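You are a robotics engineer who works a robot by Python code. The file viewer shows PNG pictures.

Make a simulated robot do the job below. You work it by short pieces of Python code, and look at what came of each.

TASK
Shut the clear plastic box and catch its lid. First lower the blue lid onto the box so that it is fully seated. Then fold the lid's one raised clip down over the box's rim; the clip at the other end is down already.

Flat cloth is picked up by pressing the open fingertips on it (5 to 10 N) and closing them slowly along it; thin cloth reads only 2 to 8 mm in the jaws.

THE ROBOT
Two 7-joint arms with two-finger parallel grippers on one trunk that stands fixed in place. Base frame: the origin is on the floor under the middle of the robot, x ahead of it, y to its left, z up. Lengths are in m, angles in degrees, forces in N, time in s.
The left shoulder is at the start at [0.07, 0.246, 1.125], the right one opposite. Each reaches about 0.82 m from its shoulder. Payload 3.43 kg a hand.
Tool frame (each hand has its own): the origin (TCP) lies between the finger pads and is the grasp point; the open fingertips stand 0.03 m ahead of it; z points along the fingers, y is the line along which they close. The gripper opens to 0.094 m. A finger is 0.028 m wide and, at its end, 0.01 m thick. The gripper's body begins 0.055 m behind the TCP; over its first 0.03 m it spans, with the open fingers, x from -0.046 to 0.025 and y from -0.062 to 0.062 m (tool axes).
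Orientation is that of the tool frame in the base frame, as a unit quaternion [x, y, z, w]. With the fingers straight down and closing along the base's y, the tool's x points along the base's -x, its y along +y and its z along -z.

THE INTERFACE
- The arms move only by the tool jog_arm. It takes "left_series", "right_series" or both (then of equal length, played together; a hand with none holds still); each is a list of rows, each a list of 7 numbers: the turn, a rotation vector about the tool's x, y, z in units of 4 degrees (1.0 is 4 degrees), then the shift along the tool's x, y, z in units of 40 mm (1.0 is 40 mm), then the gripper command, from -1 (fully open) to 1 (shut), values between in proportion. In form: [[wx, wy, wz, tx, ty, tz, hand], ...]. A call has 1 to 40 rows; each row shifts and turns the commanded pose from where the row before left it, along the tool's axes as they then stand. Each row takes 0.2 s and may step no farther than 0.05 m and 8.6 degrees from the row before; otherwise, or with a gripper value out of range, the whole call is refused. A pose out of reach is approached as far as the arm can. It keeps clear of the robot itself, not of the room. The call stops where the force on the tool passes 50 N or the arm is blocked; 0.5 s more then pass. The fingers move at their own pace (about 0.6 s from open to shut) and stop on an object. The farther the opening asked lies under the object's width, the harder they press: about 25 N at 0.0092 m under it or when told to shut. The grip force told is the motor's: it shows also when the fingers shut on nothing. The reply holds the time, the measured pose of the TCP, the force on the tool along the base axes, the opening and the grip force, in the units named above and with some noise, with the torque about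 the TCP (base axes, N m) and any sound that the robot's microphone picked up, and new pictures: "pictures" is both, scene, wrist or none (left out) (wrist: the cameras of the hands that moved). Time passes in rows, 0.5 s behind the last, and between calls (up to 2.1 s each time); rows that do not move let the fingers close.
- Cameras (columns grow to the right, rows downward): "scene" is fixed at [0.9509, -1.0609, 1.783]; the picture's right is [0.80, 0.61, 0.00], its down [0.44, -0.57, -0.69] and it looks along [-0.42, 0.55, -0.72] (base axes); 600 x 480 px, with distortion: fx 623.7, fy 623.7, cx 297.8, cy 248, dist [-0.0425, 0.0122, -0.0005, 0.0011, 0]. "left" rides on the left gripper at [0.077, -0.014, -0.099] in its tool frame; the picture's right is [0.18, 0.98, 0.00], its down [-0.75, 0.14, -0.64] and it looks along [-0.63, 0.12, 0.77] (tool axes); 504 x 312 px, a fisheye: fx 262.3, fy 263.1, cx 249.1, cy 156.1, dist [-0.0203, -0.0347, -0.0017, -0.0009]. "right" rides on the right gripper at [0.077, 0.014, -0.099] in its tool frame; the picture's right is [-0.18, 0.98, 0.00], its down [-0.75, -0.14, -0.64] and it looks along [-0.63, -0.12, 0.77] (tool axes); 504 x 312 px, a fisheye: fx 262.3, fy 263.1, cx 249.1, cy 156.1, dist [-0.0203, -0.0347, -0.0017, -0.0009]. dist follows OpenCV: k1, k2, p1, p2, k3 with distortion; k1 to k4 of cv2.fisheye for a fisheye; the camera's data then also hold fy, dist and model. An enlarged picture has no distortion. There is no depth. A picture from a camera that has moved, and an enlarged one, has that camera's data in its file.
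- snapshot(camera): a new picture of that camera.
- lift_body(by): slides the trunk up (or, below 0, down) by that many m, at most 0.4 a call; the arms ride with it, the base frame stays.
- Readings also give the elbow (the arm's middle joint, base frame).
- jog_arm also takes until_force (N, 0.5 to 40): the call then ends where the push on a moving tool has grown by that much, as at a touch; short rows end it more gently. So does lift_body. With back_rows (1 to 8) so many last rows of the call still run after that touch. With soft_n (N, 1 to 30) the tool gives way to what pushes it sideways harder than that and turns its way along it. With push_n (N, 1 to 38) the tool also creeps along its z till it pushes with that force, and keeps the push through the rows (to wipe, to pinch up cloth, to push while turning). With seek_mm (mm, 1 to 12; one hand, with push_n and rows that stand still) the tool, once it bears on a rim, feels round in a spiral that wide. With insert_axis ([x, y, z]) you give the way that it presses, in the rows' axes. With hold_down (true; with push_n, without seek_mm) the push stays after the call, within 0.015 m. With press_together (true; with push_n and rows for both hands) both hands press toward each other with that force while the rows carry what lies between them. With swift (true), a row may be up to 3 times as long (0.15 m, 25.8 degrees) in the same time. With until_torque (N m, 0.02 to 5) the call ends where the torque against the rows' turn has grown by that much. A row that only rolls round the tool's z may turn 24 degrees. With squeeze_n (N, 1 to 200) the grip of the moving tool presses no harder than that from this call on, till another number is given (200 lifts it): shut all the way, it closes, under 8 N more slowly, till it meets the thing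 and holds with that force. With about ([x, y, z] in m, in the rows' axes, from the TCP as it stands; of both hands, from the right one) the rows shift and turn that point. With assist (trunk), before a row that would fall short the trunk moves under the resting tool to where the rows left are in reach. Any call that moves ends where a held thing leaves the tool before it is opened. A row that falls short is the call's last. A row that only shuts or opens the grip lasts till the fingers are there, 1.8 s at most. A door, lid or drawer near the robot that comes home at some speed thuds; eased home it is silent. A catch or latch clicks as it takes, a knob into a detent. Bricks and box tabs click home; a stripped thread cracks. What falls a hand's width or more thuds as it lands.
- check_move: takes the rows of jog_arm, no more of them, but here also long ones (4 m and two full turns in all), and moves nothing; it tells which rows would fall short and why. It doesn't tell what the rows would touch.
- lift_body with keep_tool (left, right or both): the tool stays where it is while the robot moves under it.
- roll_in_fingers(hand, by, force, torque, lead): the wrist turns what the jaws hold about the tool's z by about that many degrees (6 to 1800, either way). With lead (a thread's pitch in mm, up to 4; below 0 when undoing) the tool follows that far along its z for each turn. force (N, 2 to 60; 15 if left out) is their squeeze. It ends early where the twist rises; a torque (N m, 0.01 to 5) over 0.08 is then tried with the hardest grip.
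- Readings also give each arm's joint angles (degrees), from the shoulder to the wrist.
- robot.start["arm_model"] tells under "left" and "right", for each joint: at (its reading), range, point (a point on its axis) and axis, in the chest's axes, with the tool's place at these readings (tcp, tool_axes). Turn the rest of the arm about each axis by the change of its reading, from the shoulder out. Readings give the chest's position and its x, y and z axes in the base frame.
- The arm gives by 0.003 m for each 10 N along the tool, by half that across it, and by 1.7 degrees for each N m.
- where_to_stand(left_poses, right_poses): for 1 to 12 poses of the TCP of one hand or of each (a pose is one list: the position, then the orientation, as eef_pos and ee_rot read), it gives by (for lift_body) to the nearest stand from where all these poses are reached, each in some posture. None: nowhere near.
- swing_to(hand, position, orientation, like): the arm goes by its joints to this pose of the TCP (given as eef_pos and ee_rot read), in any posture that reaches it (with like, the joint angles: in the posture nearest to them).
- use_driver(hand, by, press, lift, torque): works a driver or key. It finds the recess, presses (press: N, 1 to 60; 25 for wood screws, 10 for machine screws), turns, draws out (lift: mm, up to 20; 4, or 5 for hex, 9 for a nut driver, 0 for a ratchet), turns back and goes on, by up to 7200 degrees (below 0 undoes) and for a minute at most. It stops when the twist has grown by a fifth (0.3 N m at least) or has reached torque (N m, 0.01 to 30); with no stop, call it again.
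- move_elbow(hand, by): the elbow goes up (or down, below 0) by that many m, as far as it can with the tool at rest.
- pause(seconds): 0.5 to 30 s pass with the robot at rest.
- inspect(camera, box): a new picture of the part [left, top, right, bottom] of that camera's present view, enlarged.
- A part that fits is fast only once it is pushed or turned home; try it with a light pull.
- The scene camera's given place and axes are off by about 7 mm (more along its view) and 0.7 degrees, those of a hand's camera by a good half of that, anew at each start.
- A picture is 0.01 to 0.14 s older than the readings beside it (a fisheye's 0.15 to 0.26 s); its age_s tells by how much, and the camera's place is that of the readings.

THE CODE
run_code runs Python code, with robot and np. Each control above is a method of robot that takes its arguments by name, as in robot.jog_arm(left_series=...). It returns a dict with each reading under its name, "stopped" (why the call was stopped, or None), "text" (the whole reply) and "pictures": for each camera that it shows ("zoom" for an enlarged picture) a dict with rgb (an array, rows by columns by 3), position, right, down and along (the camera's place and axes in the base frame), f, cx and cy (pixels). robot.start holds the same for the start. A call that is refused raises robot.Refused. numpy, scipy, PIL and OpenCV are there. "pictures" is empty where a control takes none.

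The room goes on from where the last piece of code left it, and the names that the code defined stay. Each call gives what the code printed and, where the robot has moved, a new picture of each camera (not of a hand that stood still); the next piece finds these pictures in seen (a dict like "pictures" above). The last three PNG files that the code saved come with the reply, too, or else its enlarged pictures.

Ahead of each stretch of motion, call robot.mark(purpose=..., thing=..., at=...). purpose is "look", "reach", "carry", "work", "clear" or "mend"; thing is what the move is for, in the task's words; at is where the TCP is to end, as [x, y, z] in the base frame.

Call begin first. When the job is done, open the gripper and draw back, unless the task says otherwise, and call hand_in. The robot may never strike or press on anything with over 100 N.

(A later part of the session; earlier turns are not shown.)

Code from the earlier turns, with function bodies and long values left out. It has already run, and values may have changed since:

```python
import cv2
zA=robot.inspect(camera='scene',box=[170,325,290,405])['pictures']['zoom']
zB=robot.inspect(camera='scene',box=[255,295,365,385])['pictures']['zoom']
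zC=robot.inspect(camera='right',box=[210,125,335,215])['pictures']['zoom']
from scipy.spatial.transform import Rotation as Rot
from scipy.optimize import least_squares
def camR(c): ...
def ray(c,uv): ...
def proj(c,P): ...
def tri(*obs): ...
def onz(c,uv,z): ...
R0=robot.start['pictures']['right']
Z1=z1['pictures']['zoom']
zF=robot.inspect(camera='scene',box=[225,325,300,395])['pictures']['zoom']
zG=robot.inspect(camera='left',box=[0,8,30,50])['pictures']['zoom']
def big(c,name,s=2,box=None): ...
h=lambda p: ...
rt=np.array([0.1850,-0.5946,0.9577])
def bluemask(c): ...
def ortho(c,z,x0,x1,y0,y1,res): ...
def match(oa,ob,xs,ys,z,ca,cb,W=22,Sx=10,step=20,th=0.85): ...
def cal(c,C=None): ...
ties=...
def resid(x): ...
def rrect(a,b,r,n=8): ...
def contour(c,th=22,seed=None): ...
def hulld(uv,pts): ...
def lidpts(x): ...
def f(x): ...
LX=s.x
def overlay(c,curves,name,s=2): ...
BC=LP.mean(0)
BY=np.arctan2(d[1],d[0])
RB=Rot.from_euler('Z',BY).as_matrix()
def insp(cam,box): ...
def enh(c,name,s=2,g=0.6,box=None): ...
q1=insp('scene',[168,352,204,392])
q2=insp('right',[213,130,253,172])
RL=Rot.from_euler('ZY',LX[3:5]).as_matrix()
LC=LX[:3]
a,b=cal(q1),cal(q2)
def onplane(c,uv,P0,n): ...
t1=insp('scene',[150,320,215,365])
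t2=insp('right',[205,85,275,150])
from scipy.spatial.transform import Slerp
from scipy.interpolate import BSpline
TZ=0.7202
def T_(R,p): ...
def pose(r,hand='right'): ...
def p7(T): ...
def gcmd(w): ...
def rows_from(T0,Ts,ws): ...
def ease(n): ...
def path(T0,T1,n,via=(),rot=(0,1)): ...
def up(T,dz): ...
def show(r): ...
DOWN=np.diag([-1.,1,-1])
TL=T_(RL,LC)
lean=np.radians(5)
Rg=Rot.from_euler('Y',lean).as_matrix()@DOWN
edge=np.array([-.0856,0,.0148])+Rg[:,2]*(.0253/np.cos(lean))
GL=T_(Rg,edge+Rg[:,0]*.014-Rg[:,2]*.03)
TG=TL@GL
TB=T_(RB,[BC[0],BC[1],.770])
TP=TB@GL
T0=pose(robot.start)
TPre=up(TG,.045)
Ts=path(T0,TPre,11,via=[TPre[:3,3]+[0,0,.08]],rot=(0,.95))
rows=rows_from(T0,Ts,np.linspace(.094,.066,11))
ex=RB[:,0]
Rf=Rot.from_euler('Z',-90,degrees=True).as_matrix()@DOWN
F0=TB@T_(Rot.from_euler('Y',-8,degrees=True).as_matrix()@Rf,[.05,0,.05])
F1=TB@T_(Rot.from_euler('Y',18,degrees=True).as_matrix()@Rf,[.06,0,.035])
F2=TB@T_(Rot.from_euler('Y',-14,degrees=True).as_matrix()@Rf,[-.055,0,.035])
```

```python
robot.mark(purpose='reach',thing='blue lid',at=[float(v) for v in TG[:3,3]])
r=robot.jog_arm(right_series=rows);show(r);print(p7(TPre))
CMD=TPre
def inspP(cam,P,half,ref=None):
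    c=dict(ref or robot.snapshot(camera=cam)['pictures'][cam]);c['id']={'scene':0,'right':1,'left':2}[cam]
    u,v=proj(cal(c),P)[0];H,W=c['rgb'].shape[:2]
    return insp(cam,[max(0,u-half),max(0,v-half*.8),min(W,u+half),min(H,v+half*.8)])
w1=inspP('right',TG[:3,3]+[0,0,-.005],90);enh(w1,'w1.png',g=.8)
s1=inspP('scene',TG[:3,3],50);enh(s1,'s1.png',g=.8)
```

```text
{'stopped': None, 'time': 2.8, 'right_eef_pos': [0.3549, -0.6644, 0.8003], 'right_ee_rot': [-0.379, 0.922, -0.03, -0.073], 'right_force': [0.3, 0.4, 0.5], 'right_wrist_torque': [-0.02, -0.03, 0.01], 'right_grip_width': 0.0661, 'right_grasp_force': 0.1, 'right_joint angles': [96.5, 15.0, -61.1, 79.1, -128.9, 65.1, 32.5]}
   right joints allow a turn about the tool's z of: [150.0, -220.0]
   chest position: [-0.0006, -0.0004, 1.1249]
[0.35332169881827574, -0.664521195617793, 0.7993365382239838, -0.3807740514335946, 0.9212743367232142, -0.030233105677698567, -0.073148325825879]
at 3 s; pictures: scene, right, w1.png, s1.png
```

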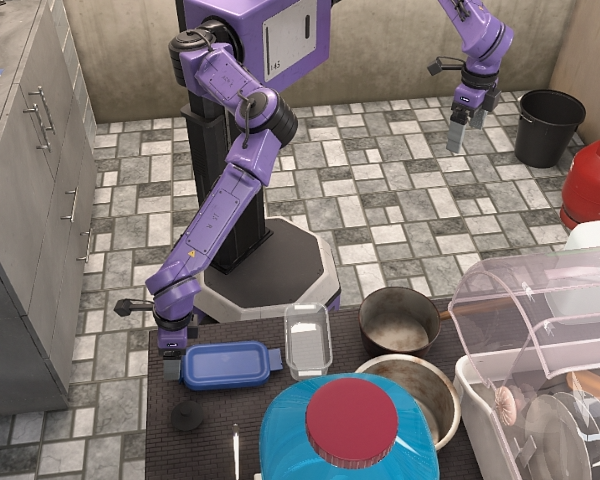

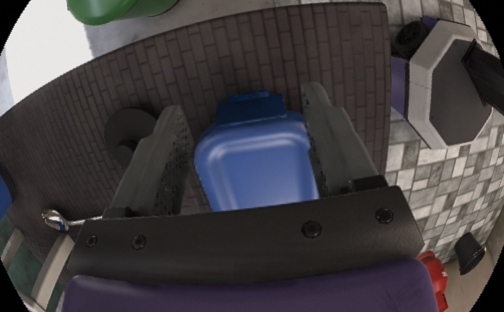

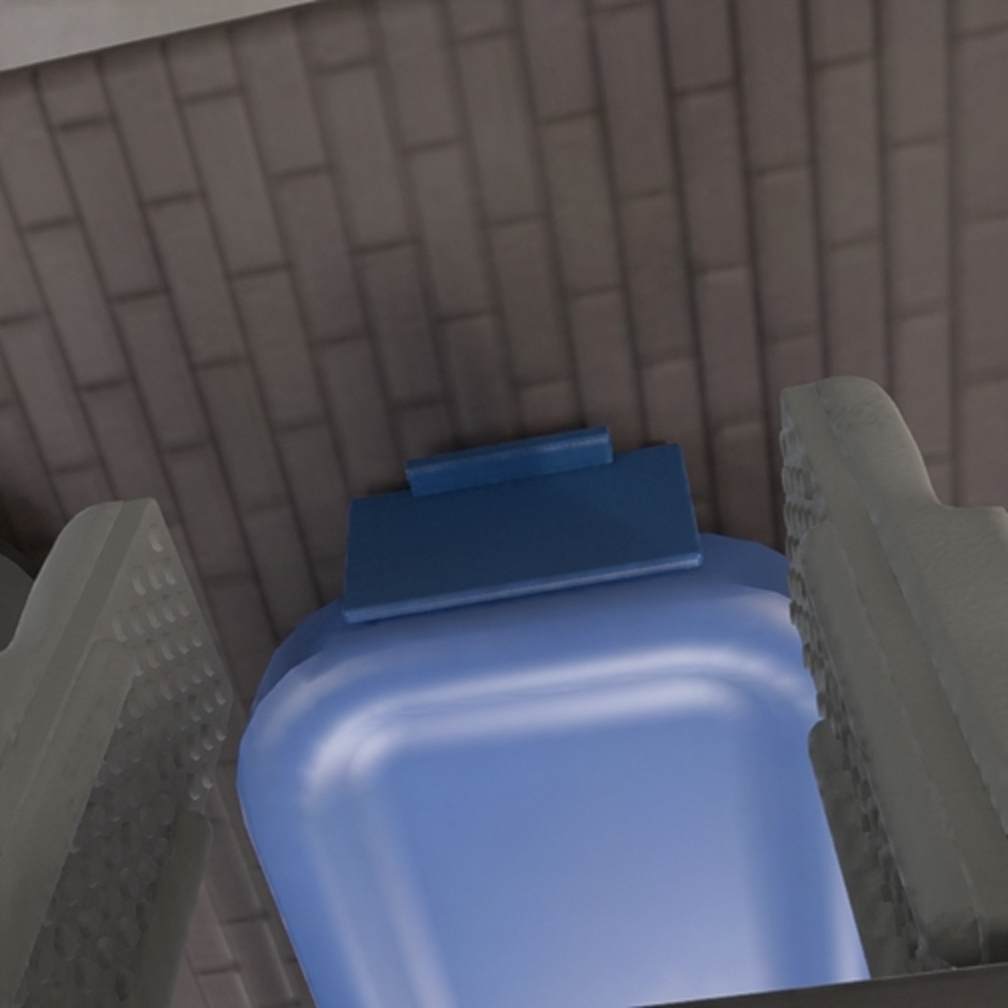

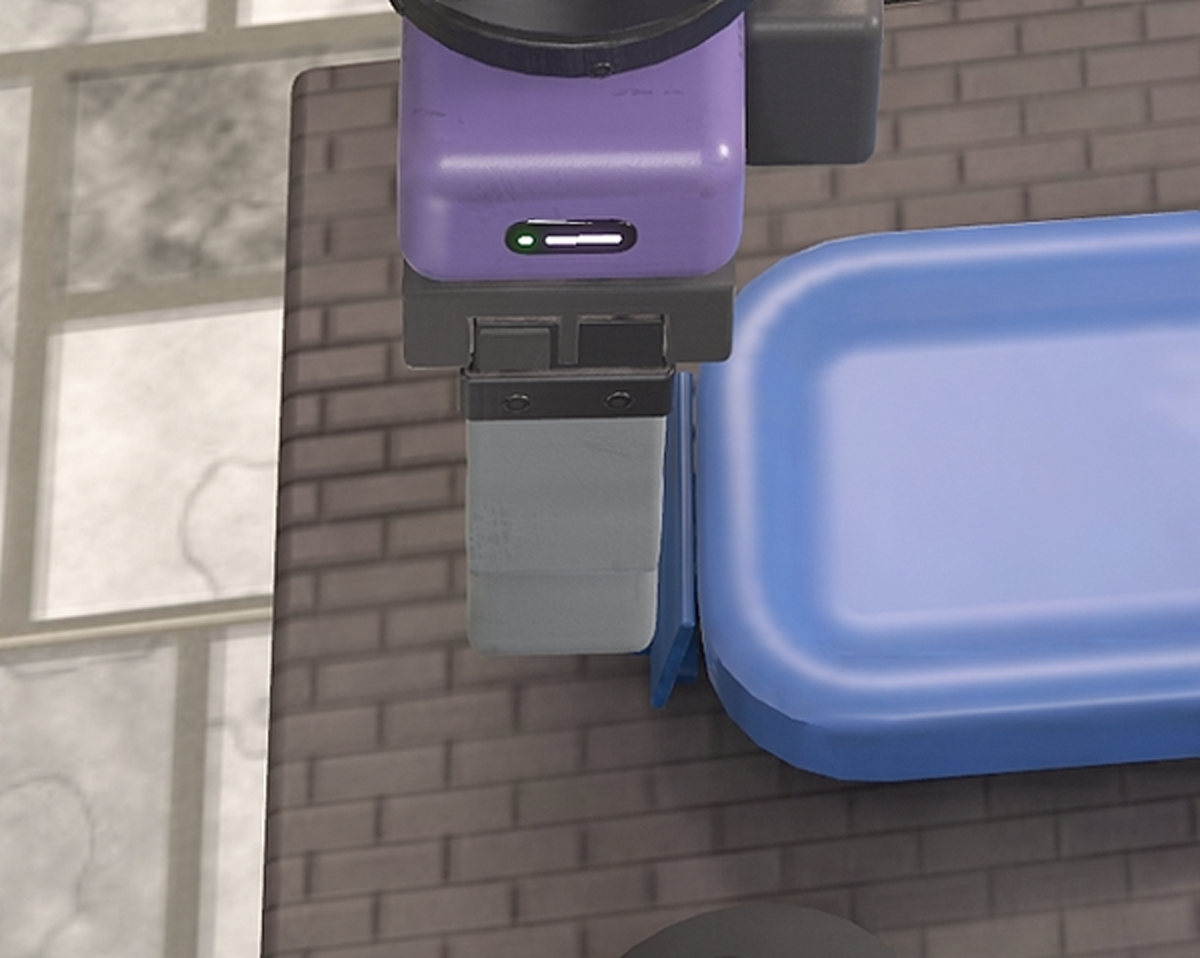

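```python
def X(T,P): 
    P=np.asarray(P,float);return P@T[:3,:3].T+T[:3,3]
clipP=np.array([[-.0874,.0247,.0128],[-.0874,-.0247,.0128],[-.0937,-.0247,-.0104],[-.0937,.0247,-.0104]])
lipP=np.array([[-.0985,.0147,-.0072],[-.0985,-.0147,-.0072],[-.0934,-.0147,-.0083],[-.0934,.0147,-.0083]])
def tipsP(w): return [np.array([[a*.0136,s*(w/2+.0013),z] for a,z in((1,.0298),(-1,.0298),(-1,-.01),(1,-.01))]) for s in(1,-1)]
def meanpose(n=6):
    rs=[robot.snapshot(camera='right') for _ in range(n)]
    return rs
rs=meanpose(4);print(rs[0].keys());print([x['pictures']['right']['position'] for x in rs],w1['position'])
Tm=pose(r)
overlay(cal(w1),[X(TL,clipP),X(TL,lipP),*lidpts(LX).reshape(3,32,3)[:2],*[X(Tm,t) for t in tipsP(.066)]],'w1.png')
overlay(cal(s1),[X(TL,clipP),*[X(Tm,t) for t in tipsP(.066)],*[X(Tm,t) for t in tipsP(.083)]],'s1.png')
for n,p,q in [('top far outer',(496,100),(702,554)),('top near outer',(499,605),(342,609)),('bot near outer',(439,768),(353,500)),('bot far outer',(435,264),(680,443)),('lip near top',(377,648),(405,473))]:
    P,e=tri((cal(q1),h(p)),(cal(w1),h(q)));print(n,P,(P-LC)@RL,e)
for uv,s in(((154,498),-1),((233,694),-1),((784,390),1)):
    P=onplane(cal(w1),h(uv),X(Tm,[0,s*.0343,.0298]),Tm[:3,2]);print(X(np.linalg.inv(Tm),P),X(np.linalg.inv(TPre),P))
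```

```text
dict_keys(['stopped', 'text', 'taken', 'pictures'])
[array([ 0.3012, -0.6978,  0.9105]), array([ 0.3012, -0.6978,  0.9105]), array([ 0.3012, -0.6978,  0.9105]), array([ 0.3012, -0.6978,  0.9105])] [ 0.3012 -0.6978  0.9105]
top far outer [ 0.3424 -0.6388  0.743 ] [-0.088   0.0259  0.01  ] [0.0009, 0.0009]
top near outer [ 0.3775 -0.6748  0.7442] [-0.0886 -0.0243  0.0112] [0.0015, 0.0015]
bot near outer [ 0.3718 -0.6802  0.7211] [-0.0948 -0.0241 -0.0124] [0.0012, 0.0012]
bot far outer [ 0.3366 -0.6448  0.7202] [-0.0947  0.0258 -0.0133] [0.001, 0.001]
lip near top [ 0.3621 -0.6765  0.7255] [-0.0993 -0.0146 -0.0084] [0.001, 0.001]
[ 0.017  -0.0337  0.0298] [ 0.016  -0.0346  0.0287]
[-0.0105 -0.0338  0.0298] [-0.0114 -0.0348  0.0287]
[0.0168 0.0351 0.0298] [0.0156 0.0341 0.0286]
at 3 s; pictures: w1.png, s1.png
```

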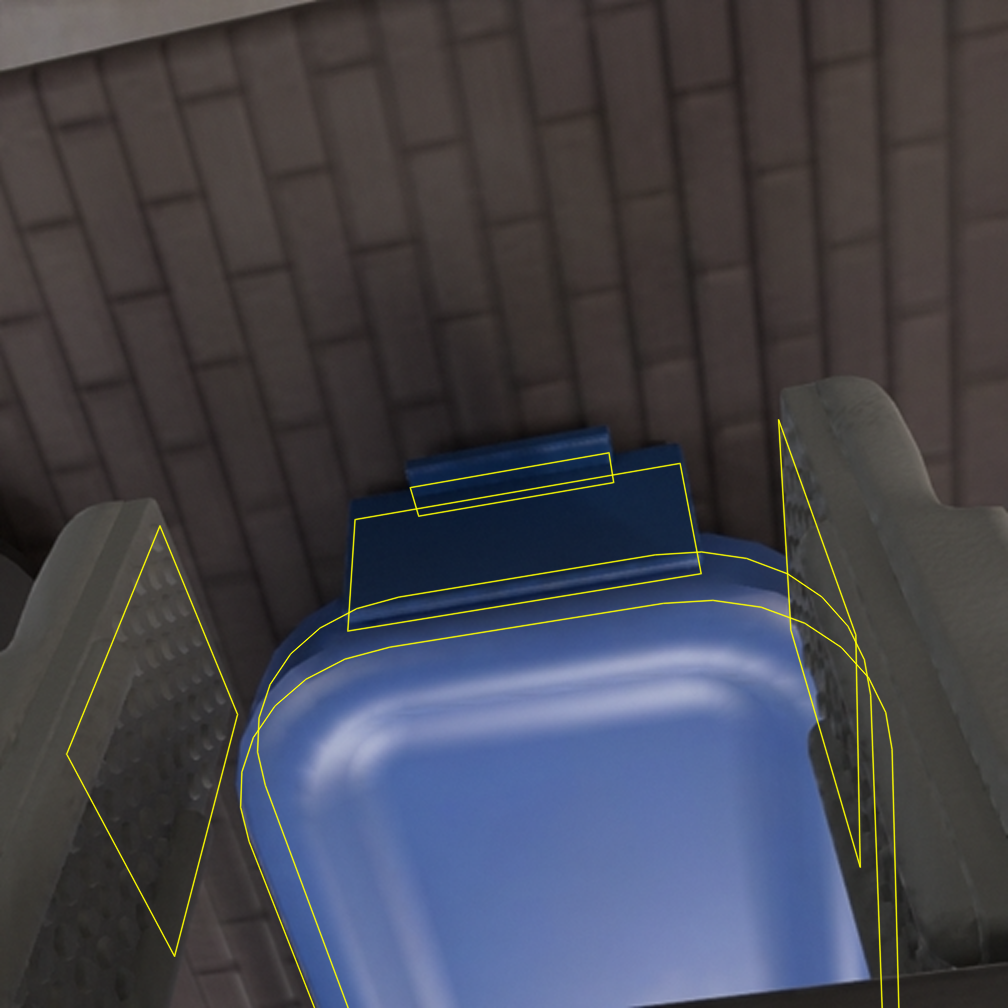

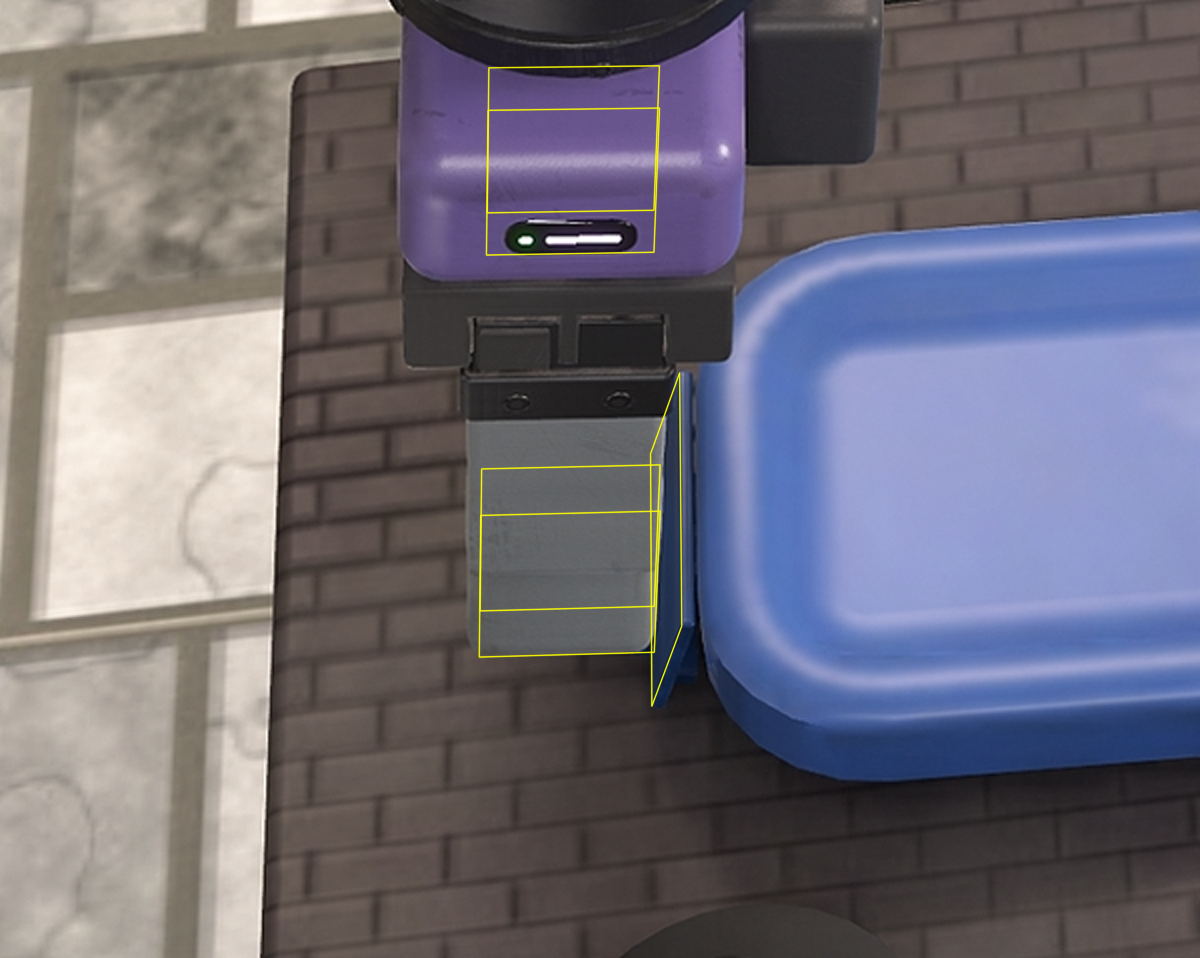

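```python
def camT(c): return T_(camR(c),c['position'])
Tst=T_(DOWN,rt)
MR=np.linalg.inv(Tst)@camT(cal(R0));print(MR)
print(np.linalg.inv(Tst)@camT(R0));print(np.linalg.inv(Tm)@camT(w1))
def wcam(c,T):
    d=dict(c);C=T@MR;d['position']=C[:3,3];d['right'],d['down'],d['along']=C[:3,:3].T;return d
wc=wcam(w1,Tm)
overlay(wc,[X(TL,clipP),X(TL,lipP),*lidpts(LX).reshape(3,32,3)[:2],*[X(Tm,t) for t in tipsP(.066)]],'w1.png')
for n,p,q in [('top far outer',(496,100),(702,554)),('top near outer',(499,605),(342,609)),('bot near outer',(439,768),(353,500)),('bot far outer',(435,264),(680,443)),('lip near top',(377,648),(405,473))]:
    P,e=tri((cal(q1),h(p)),(wc,h(q)));print(n,P,(P-LC)@RL,e)
```

```text
[[-0.1837 -0.7504 -0.6349  0.075 ]
 [ 0.983  -0.1418 -0.1169  0.0168]
 [-0.0023 -0.6456  0.7637 -0.0972]
 [ 0.      0.      0.      1.    ]]
[[-0.184  -0.7536 -0.631   0.075 ]
 [ 0.9829 -0.1414 -0.1177  0.0132]
 [-0.0005 -0.6418  0.7668 -0.0987]
 [ 0.      0.      0.      1.    ]]
[[-0.1847 -0.754  -0.6305  0.0782]
 [ 0.9828 -0.1412 -0.1192  0.014 ]
 [ 0.0009 -0.6416  0.767  -0.0991]
 [ 0.      0.      0.      1.    ]]
top far outer [ 0.3439 -0.6391  0.7458] [-0.0873  0.0246  0.0129] [0.0001, 0.0001]
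top near outer [ 0.3785 -0.6743  0.7459] [-0.0876 -0.0247  0.0129] [0.0004, 0.0004]
bot near outer [ 0.373  -0.6796  0.7229] [-0.0936 -0.0245 -0.0105] [0.0, 0.0]
bot far outer [ 0.3383 -0.6449  0.7232] [-0.0937  0.0245 -0.0102] [0.0, 0.0]
lip near top [ 0.3633 -0.676   0.7274] [-0.0982 -0.0152 -0.0063] [0.0001, 0.0001]
at 3 s; pictures: w1.png
```

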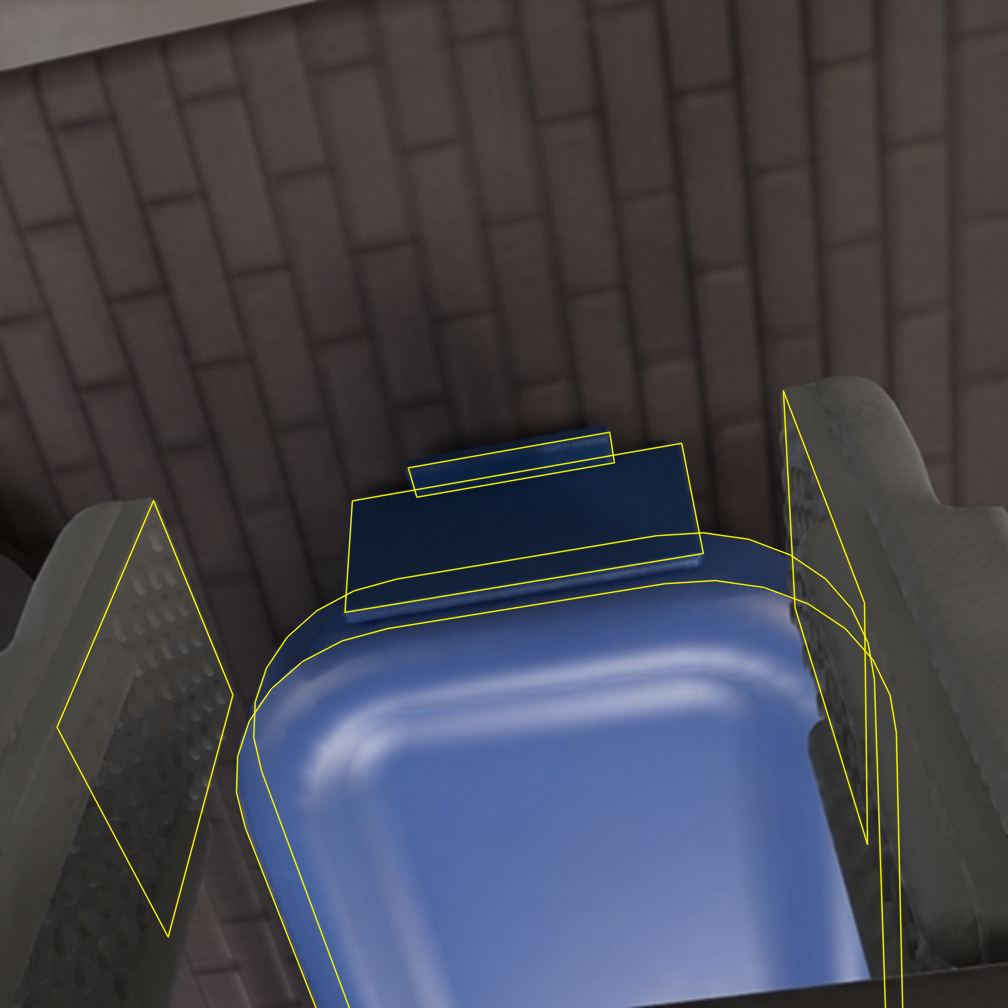

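```python
Ts=path(Tm,TG,6)
r=robot.jog_arm(right_series=rows_from(Tm,Ts,[.066]*6));show(r);print(p7(TG))
Tm=pose(r)
w1=insp('right',[160,40,360,200]);s1=inspP('scene',TG[:3,3]+[0,0,-.02],30)
overlay(wcam(w1,Tm),[X(TL,clipP),X(TL,lipP),*lidpts(LX).reshape(3,32,3)[:2],*[X(Tm,t) for t in tipsP(.066)]],'w1.png');enh(s1,'s1.png',g=.8)
print([X(np.linalg.inv(TL)@Tm,t) for t in tipsP(.066)])
```

```text
{'stopped': None, 'time': 4.6, 'right_eef_pos': [0.3535, -0.6652, 0.7529], 'right_ee_rot': [-0.383, 0.92, -0.029, -0.072], 'right_force': [-0.6, -1.0, 0.2], 'right_wrist_torque': [0.0, -0.03, -0.02], 'right_grip_width': 0.0661, 'right_grasp_force': 0.0, 'right_joint angles': [90.4, 17.2, -57.4, 74.5, -124.9, 61.7, 33.9]}
   right joints allow a turn about the tool's z of: [150.0, -230.0]
   chest position: [-0.0006, -0.0003, 1.1249]
[0.35332169881827574, -0.664521195617793, 0.7543365382239837, -0.3807740514335946, 0.9212743367232142, -0.030233105677698567, -0.073148325825879]
[array([[-0.1156,  0.0337, -0.0094],
       [-0.0885,  0.0338, -0.0116],
       [-0.0852,  0.0338,  0.028 ],
       [-0.1123,  0.0336,  0.0303]]), array([[-0.1153, -0.0349, -0.0095],
       [-0.0882, -0.0348, -0.0117],
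       [-0.0848, -0.0348,  0.0279],
       [-0.1119, -0.035 ,  0.0302]])]
at 5 s; pictures: scene, right, w1.png, s1.png
```

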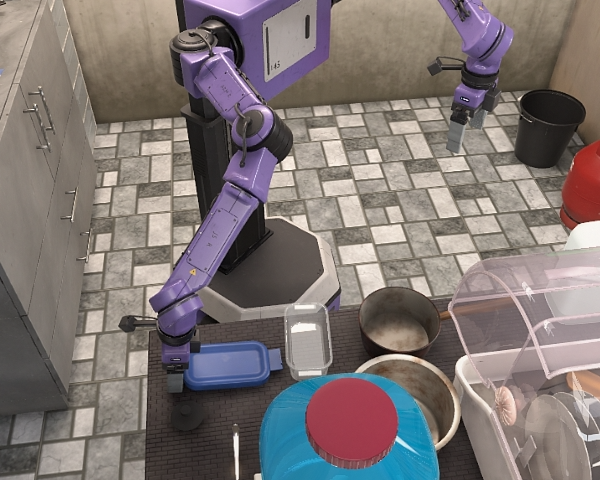

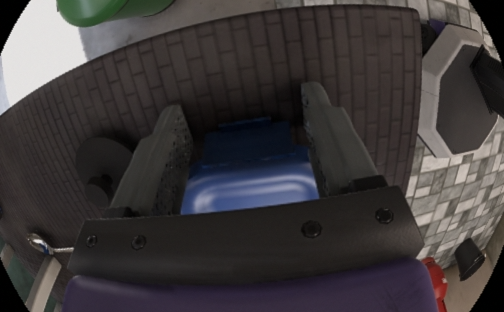

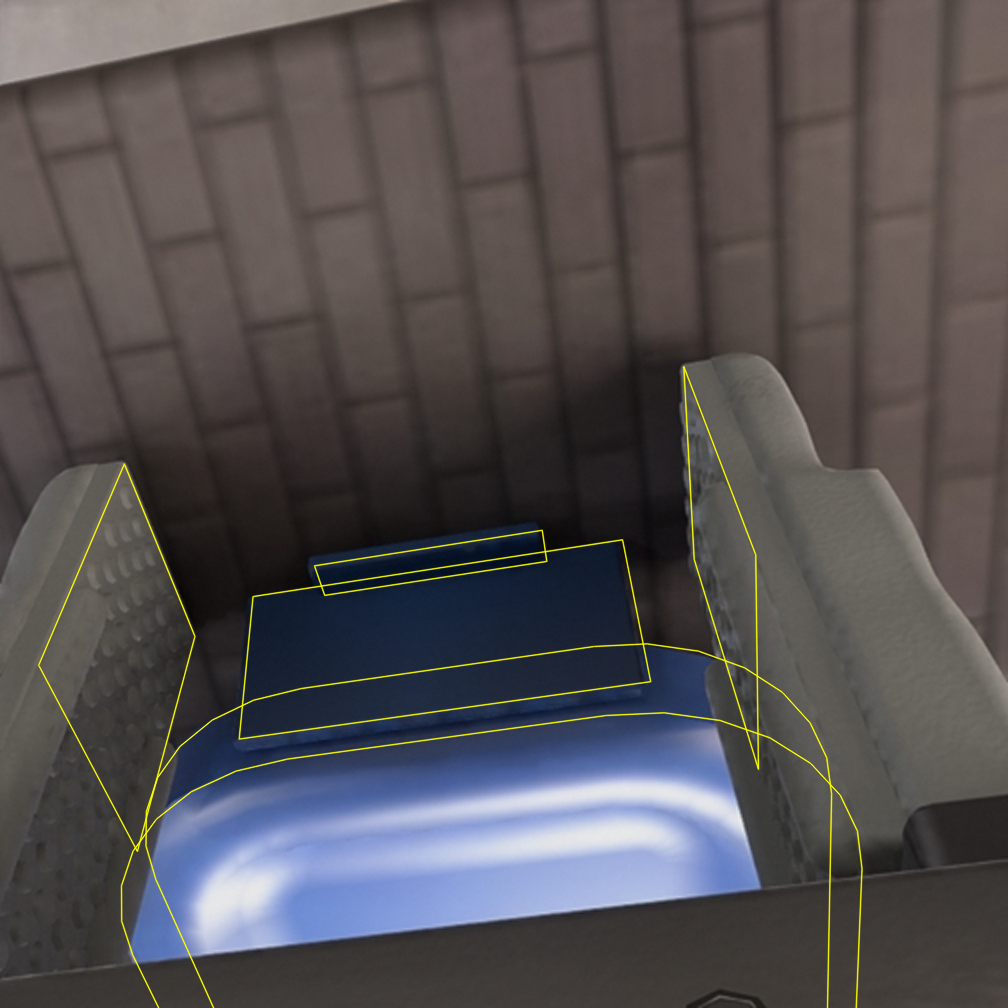

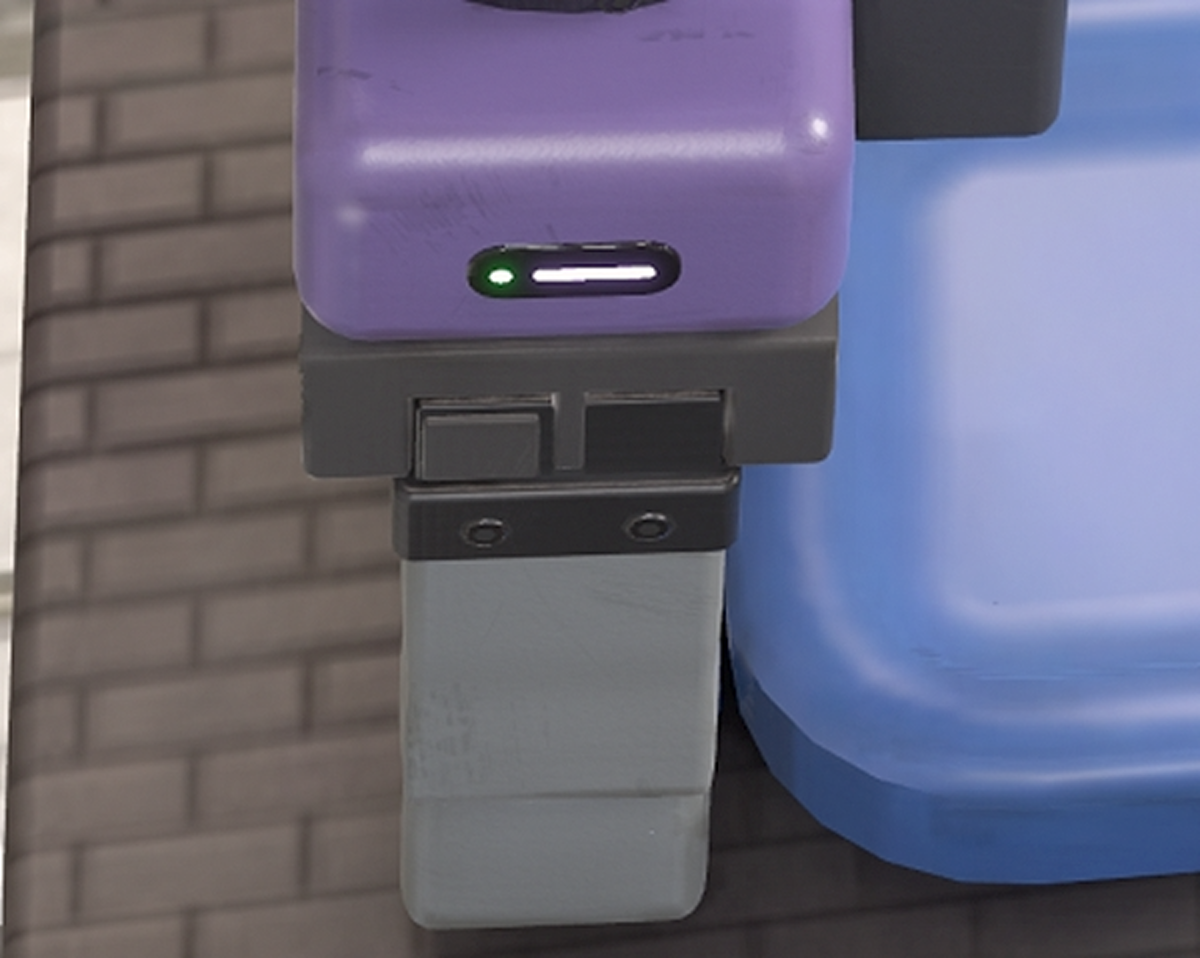

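```python
r=robot.jog_arm(right_series=[[0,0,0,-.0008/.04,0,-.0008/.04,gcmd(.059)],[0,0,0,0,0,0,gcmd(.052)],[0,0,0,0,0,0,gcmd(.046)],[0,0,0,0,0,0,1]]);show(r)
Tm=pose(r)
w1=insp('right',[160,40,360,200]);s1=insp('scene',[165,320,295,410])
overlay(wcam(w1,Tm),[X(TL,clipP),X(TL,lipP)],'w1.png');overlay(cal(s1),lidpts(LX).reshape(3,32,3)[:2],'s1.png')
```

```text
{'stopped': None, 'time': 6.3, 'right_eef_pos': [0.354, -0.6636, 0.7552], 'right_ee_rot': [-0.383, 0.92, -0.029, -0.072], 'right_force': [-0.8, -0.2, 0.0], 'right_wrist_torque': [-0.01, 0.02, -0.01], 'right_grip_width': 0.0491, 'right_grasp_force': 25.1, 'right_joint angles': [90.5, 17.1, -57.4, 74.7, -124.9, 61.8, 33.9]}
   right joints allow a turn about the tool's z of: [150.0, -230.0]
   chest position: [-0.0006, -0.0004, 1.1249]
at 6 s; pictures: scene, right, w1.png, s1.png
```

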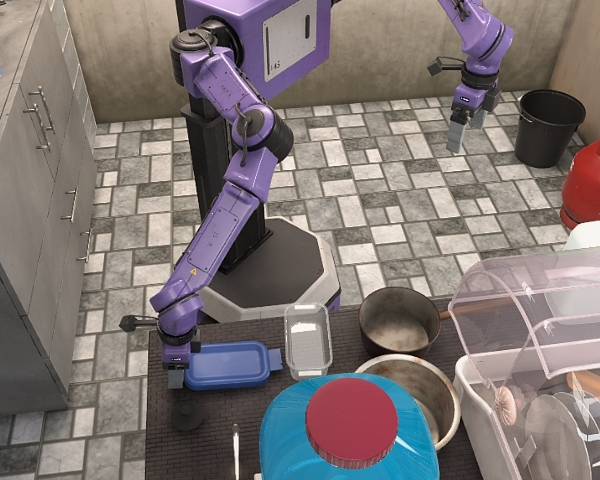

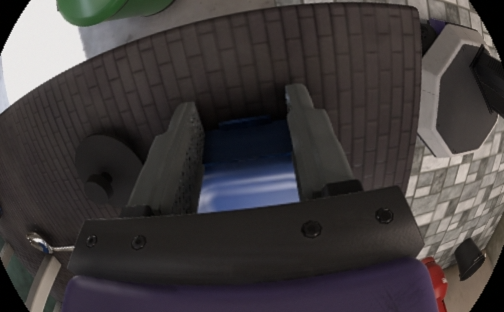

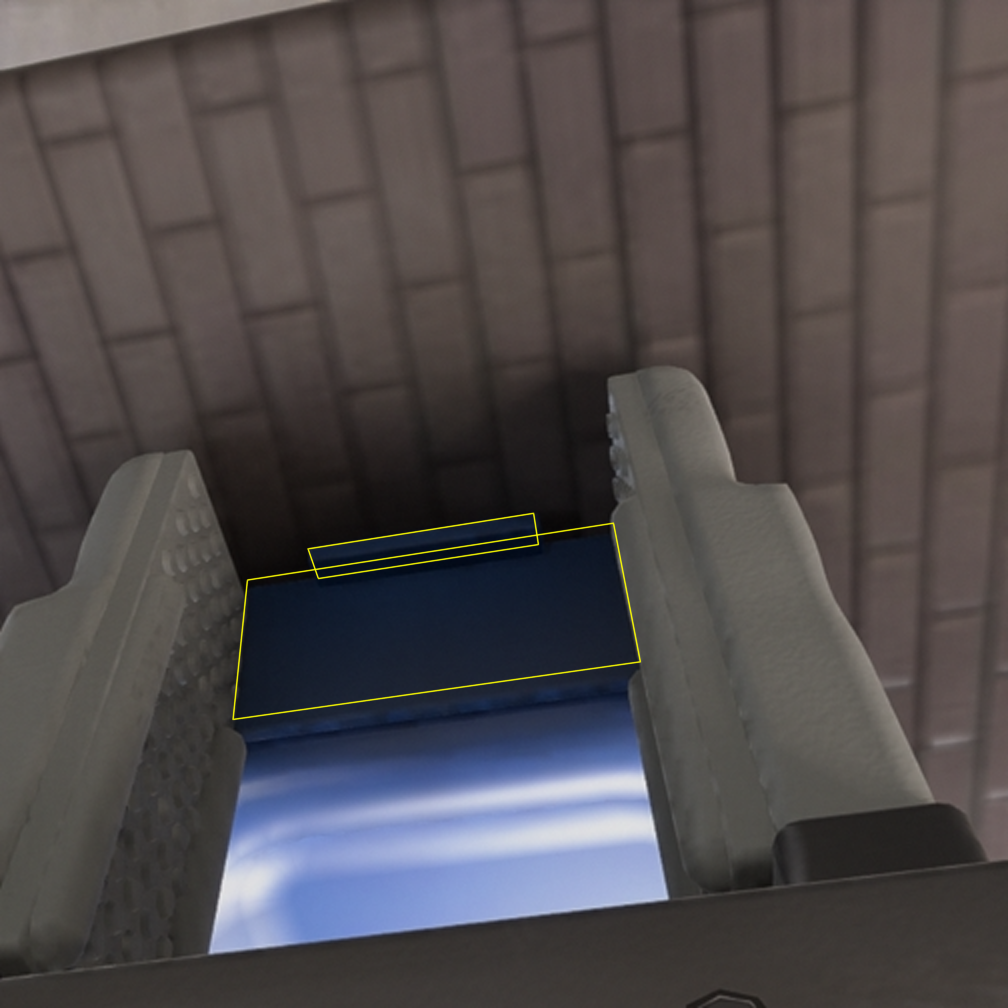

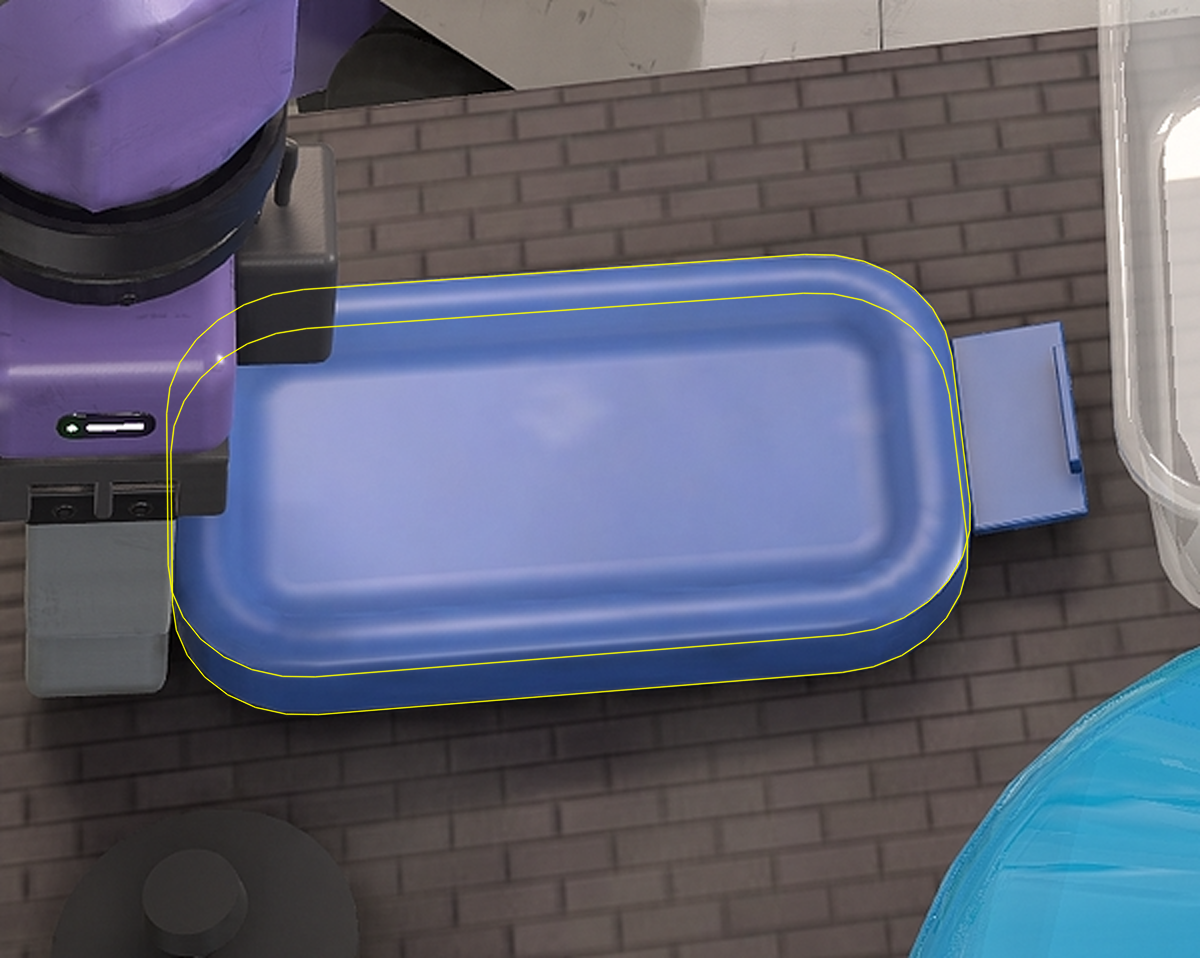

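```python
Tg=Tm.copy();Tg[:3,3]=[.3540,-.6639,.7545]
GL=np.linalg.inv(TL)@Tg
TL1=T_(Rot.from_euler('Z',LX[3]).as_matrix(),LC+[0,0,.04]);T1=TL1@GL
robot.mark(purpose='carry',thing='blue lid',at=[float(v) for v in (TB@GL)[:3,3]])
r=robot.jog_arm(right_series=rows_from(Tg,path(Tg,T1,6),[0]*6));show(r);print(p7(T1))
Tm=pose(r)
LID=lidpts(np.r_[np.zeros(5),LX[5:]]).reshape(3,32,3)
w1=insp('right',[160,40,360,200]);s1=insp('scene',[160,305,295,405])
TLm=Tm@np.linalg.inv(GL)
overlay(wcam(w1,Tm),[X(TLm,clipP),X(TLm,lipP)],'w1.png');overlay(cal(s1),X(TLm,LID[:2]),'s1.png')
```

```text
{'stopped': None, 'time': 8.0, 'right_eef_pos': [0.3533, -0.6652, 0.7852], 'right_ee_rot': [-0.384, 0.922, -0.016, -0.042], 'right_force': [-0.3, -0.9, -0.5], 'right_wrist_torque': [-0.02, 0.03, 0.01], 'right_grip_width': 0.0491, 'right_grasp_force': 24.7, 'right_joint angles': [96.0, 18.1, -59.0, 77.6, -126.6, 65.6, 29.0]}
   right joints allow a turn about the tool's z of: [150.0, -220.0]
   chest position: [-0.0006, -0.0004, 1.1249]
   heard: click
[0.3527740839967838, -0.6651221484932777, 0.7875640436528496, -0.3840057692638247, 0.9223693599797298, -0.01552408653462422, -0.039157830378451]
at 8 s; pictures: scene, right, w1.png, s1.png
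```

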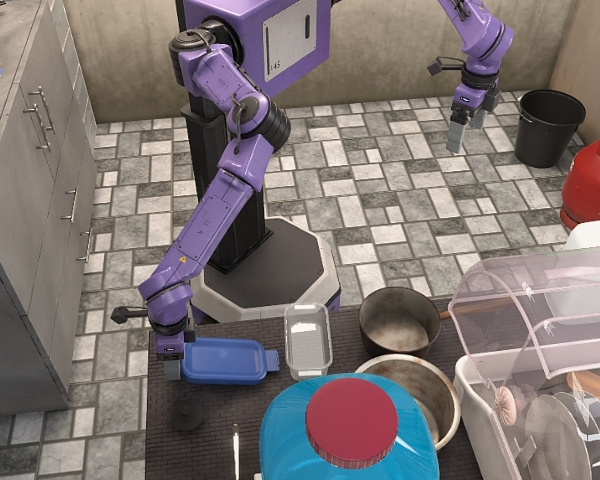

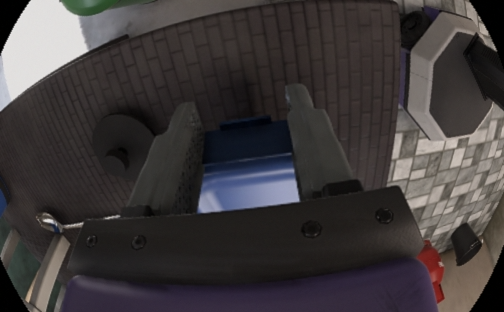

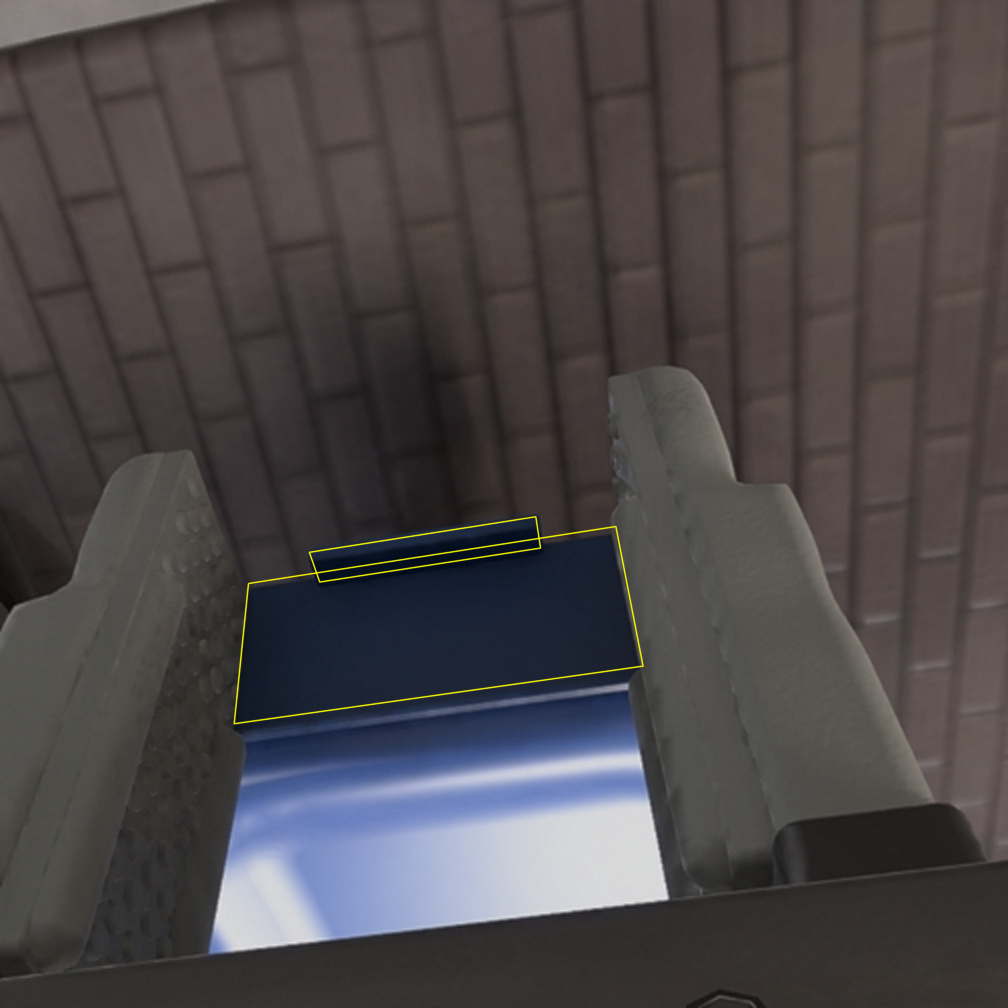

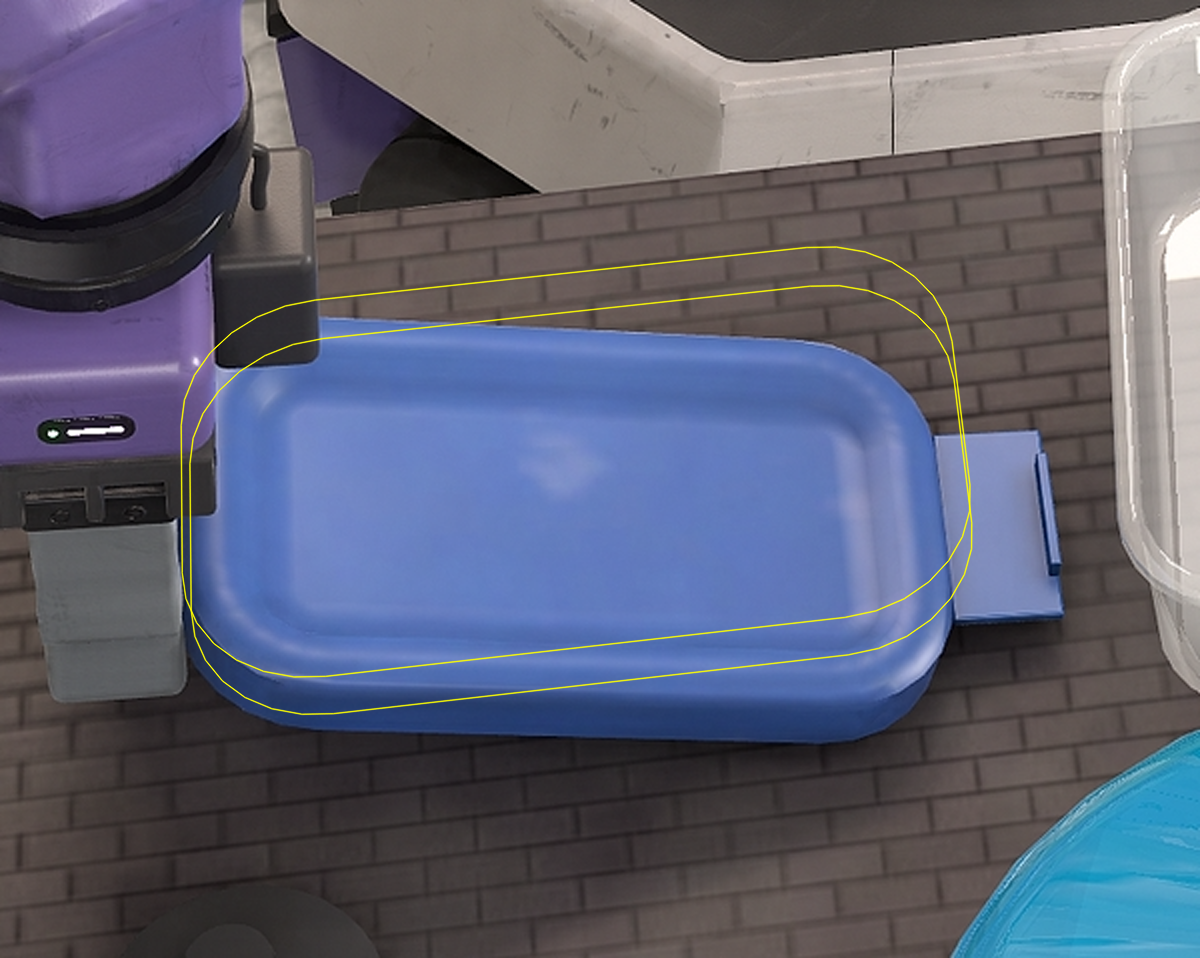

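```python
HG=np.array([-.0863,0,.0127])
def hinge(a):  # lid pose after turning about the held clip's hinge (a>0: far end down)
    R=Rot.from_euler('Y',a,degrees=True).as_matrix();return T_(R,HG-R@HG)
c1=contour(s1,25,(300,260));c1=c1[(c1[:,0]>165)&~((c1[:,0]>460)&(c1[:,1]>212)&(c1[:,1]<318))]
sc=cal(s1)
s=least_squares(lambda x:hulld(proj(sc,X(TLm@hinge(x[0]),LID.reshape(-1,3)+[x[1],0,0])),c1),[13,0],x_scale=[1,.001],loss='soft_l1');print(s.x,np.std(s.fun),X(TLm@hinge(s.x[0]),LID[0])[:,2].min())
print('recess',(tri((cal(zA),h((551,438))),(cal(zC),h((492,524))))[0]-LC)@RL,(tri((cal(zA),h((558,405))),(cal(zC),h((523,502))))[0]-LC)@RL)
TB0=T_(RB,[BC[0],BC[1],0])
def ring(a,b,r,z): o=rrect(a,b,r);return np.c_[o,np.full(len(o),z)]
overlay(cal(zG),[X(TB0,ring(.081,.045,.026,z)) for z in(.778,.782)],'g.png')
overlay(cal(zB),[X(TB0,ring(.081,.045,.026,z)) for z in(.778,.782)]+[X(TB0,ring(.068,.033,.018,TZ))],'b.png')
# target frame: raised clip toward the far end
RB2=Rot.from_euler('Z',BY-np.pi).as_matrix();TB2=T_(RB2,[BC[0],BC[1],.7714])
GL2=np.linalg.inv(hinge(15))@GL
Tup=T_(Rot.from_euler('Z',LX[3]).as_matrix(),[LC[0],LC[1],.815])@GL2
Tp=TB2@T_(np.eye(3),[-.006,0,0])@hinge(-5)@GL2
for ln,xm in((12,.054),(16.5,.0525),(20,.055),(24,.055)):
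    Rr=Rot.from_euler('Y',ln,degrees=True).as_matrix()@Rot.from_euler('Z',90,degrees=True).as_matrix()@DOWN
    F=TB2@T_(Rr,np.array([xm,0,.002])-.03*Rr[:,2])
    print(ln,robot.check_move(right_series=rows_from(Tm,[Tup,up(Tp,.04),Tp,up(Tp,.05),up(F,.03),F],[0]*6))['text'])
```

```text
[14.0357 -0.0004] 0.7642807836232575 0.722220248400299
recess [-0.0029  0.0054  0.0131] [-0.0009  0.0137  0.0123]
12 every row is in reach
16.5 every row is in reach
20 right hand would fall short: row 5, 6 (row 5: joint 5 at its end (1 is at the shoulder); short by 0.005 m and 2.0 degrees; the last pose is in reach with the trunk moved by -0.1 m; with assist the robot looks for a place from which the rows are in reach)
24 right hand would fall short: row 5, 6 (row 5: joint 5 at its end (1 is at the shoulder); short by 0.013 m and 7.0 degrees; no clear posture reaches the last pose from here; it does with the tool turned by [-23.0, -19.0, 0.0] degrees about the base axes; with assist the robot looks for a place from which the rows are in reach)
at 8 s; pictures: scene, g.png, b.png
```

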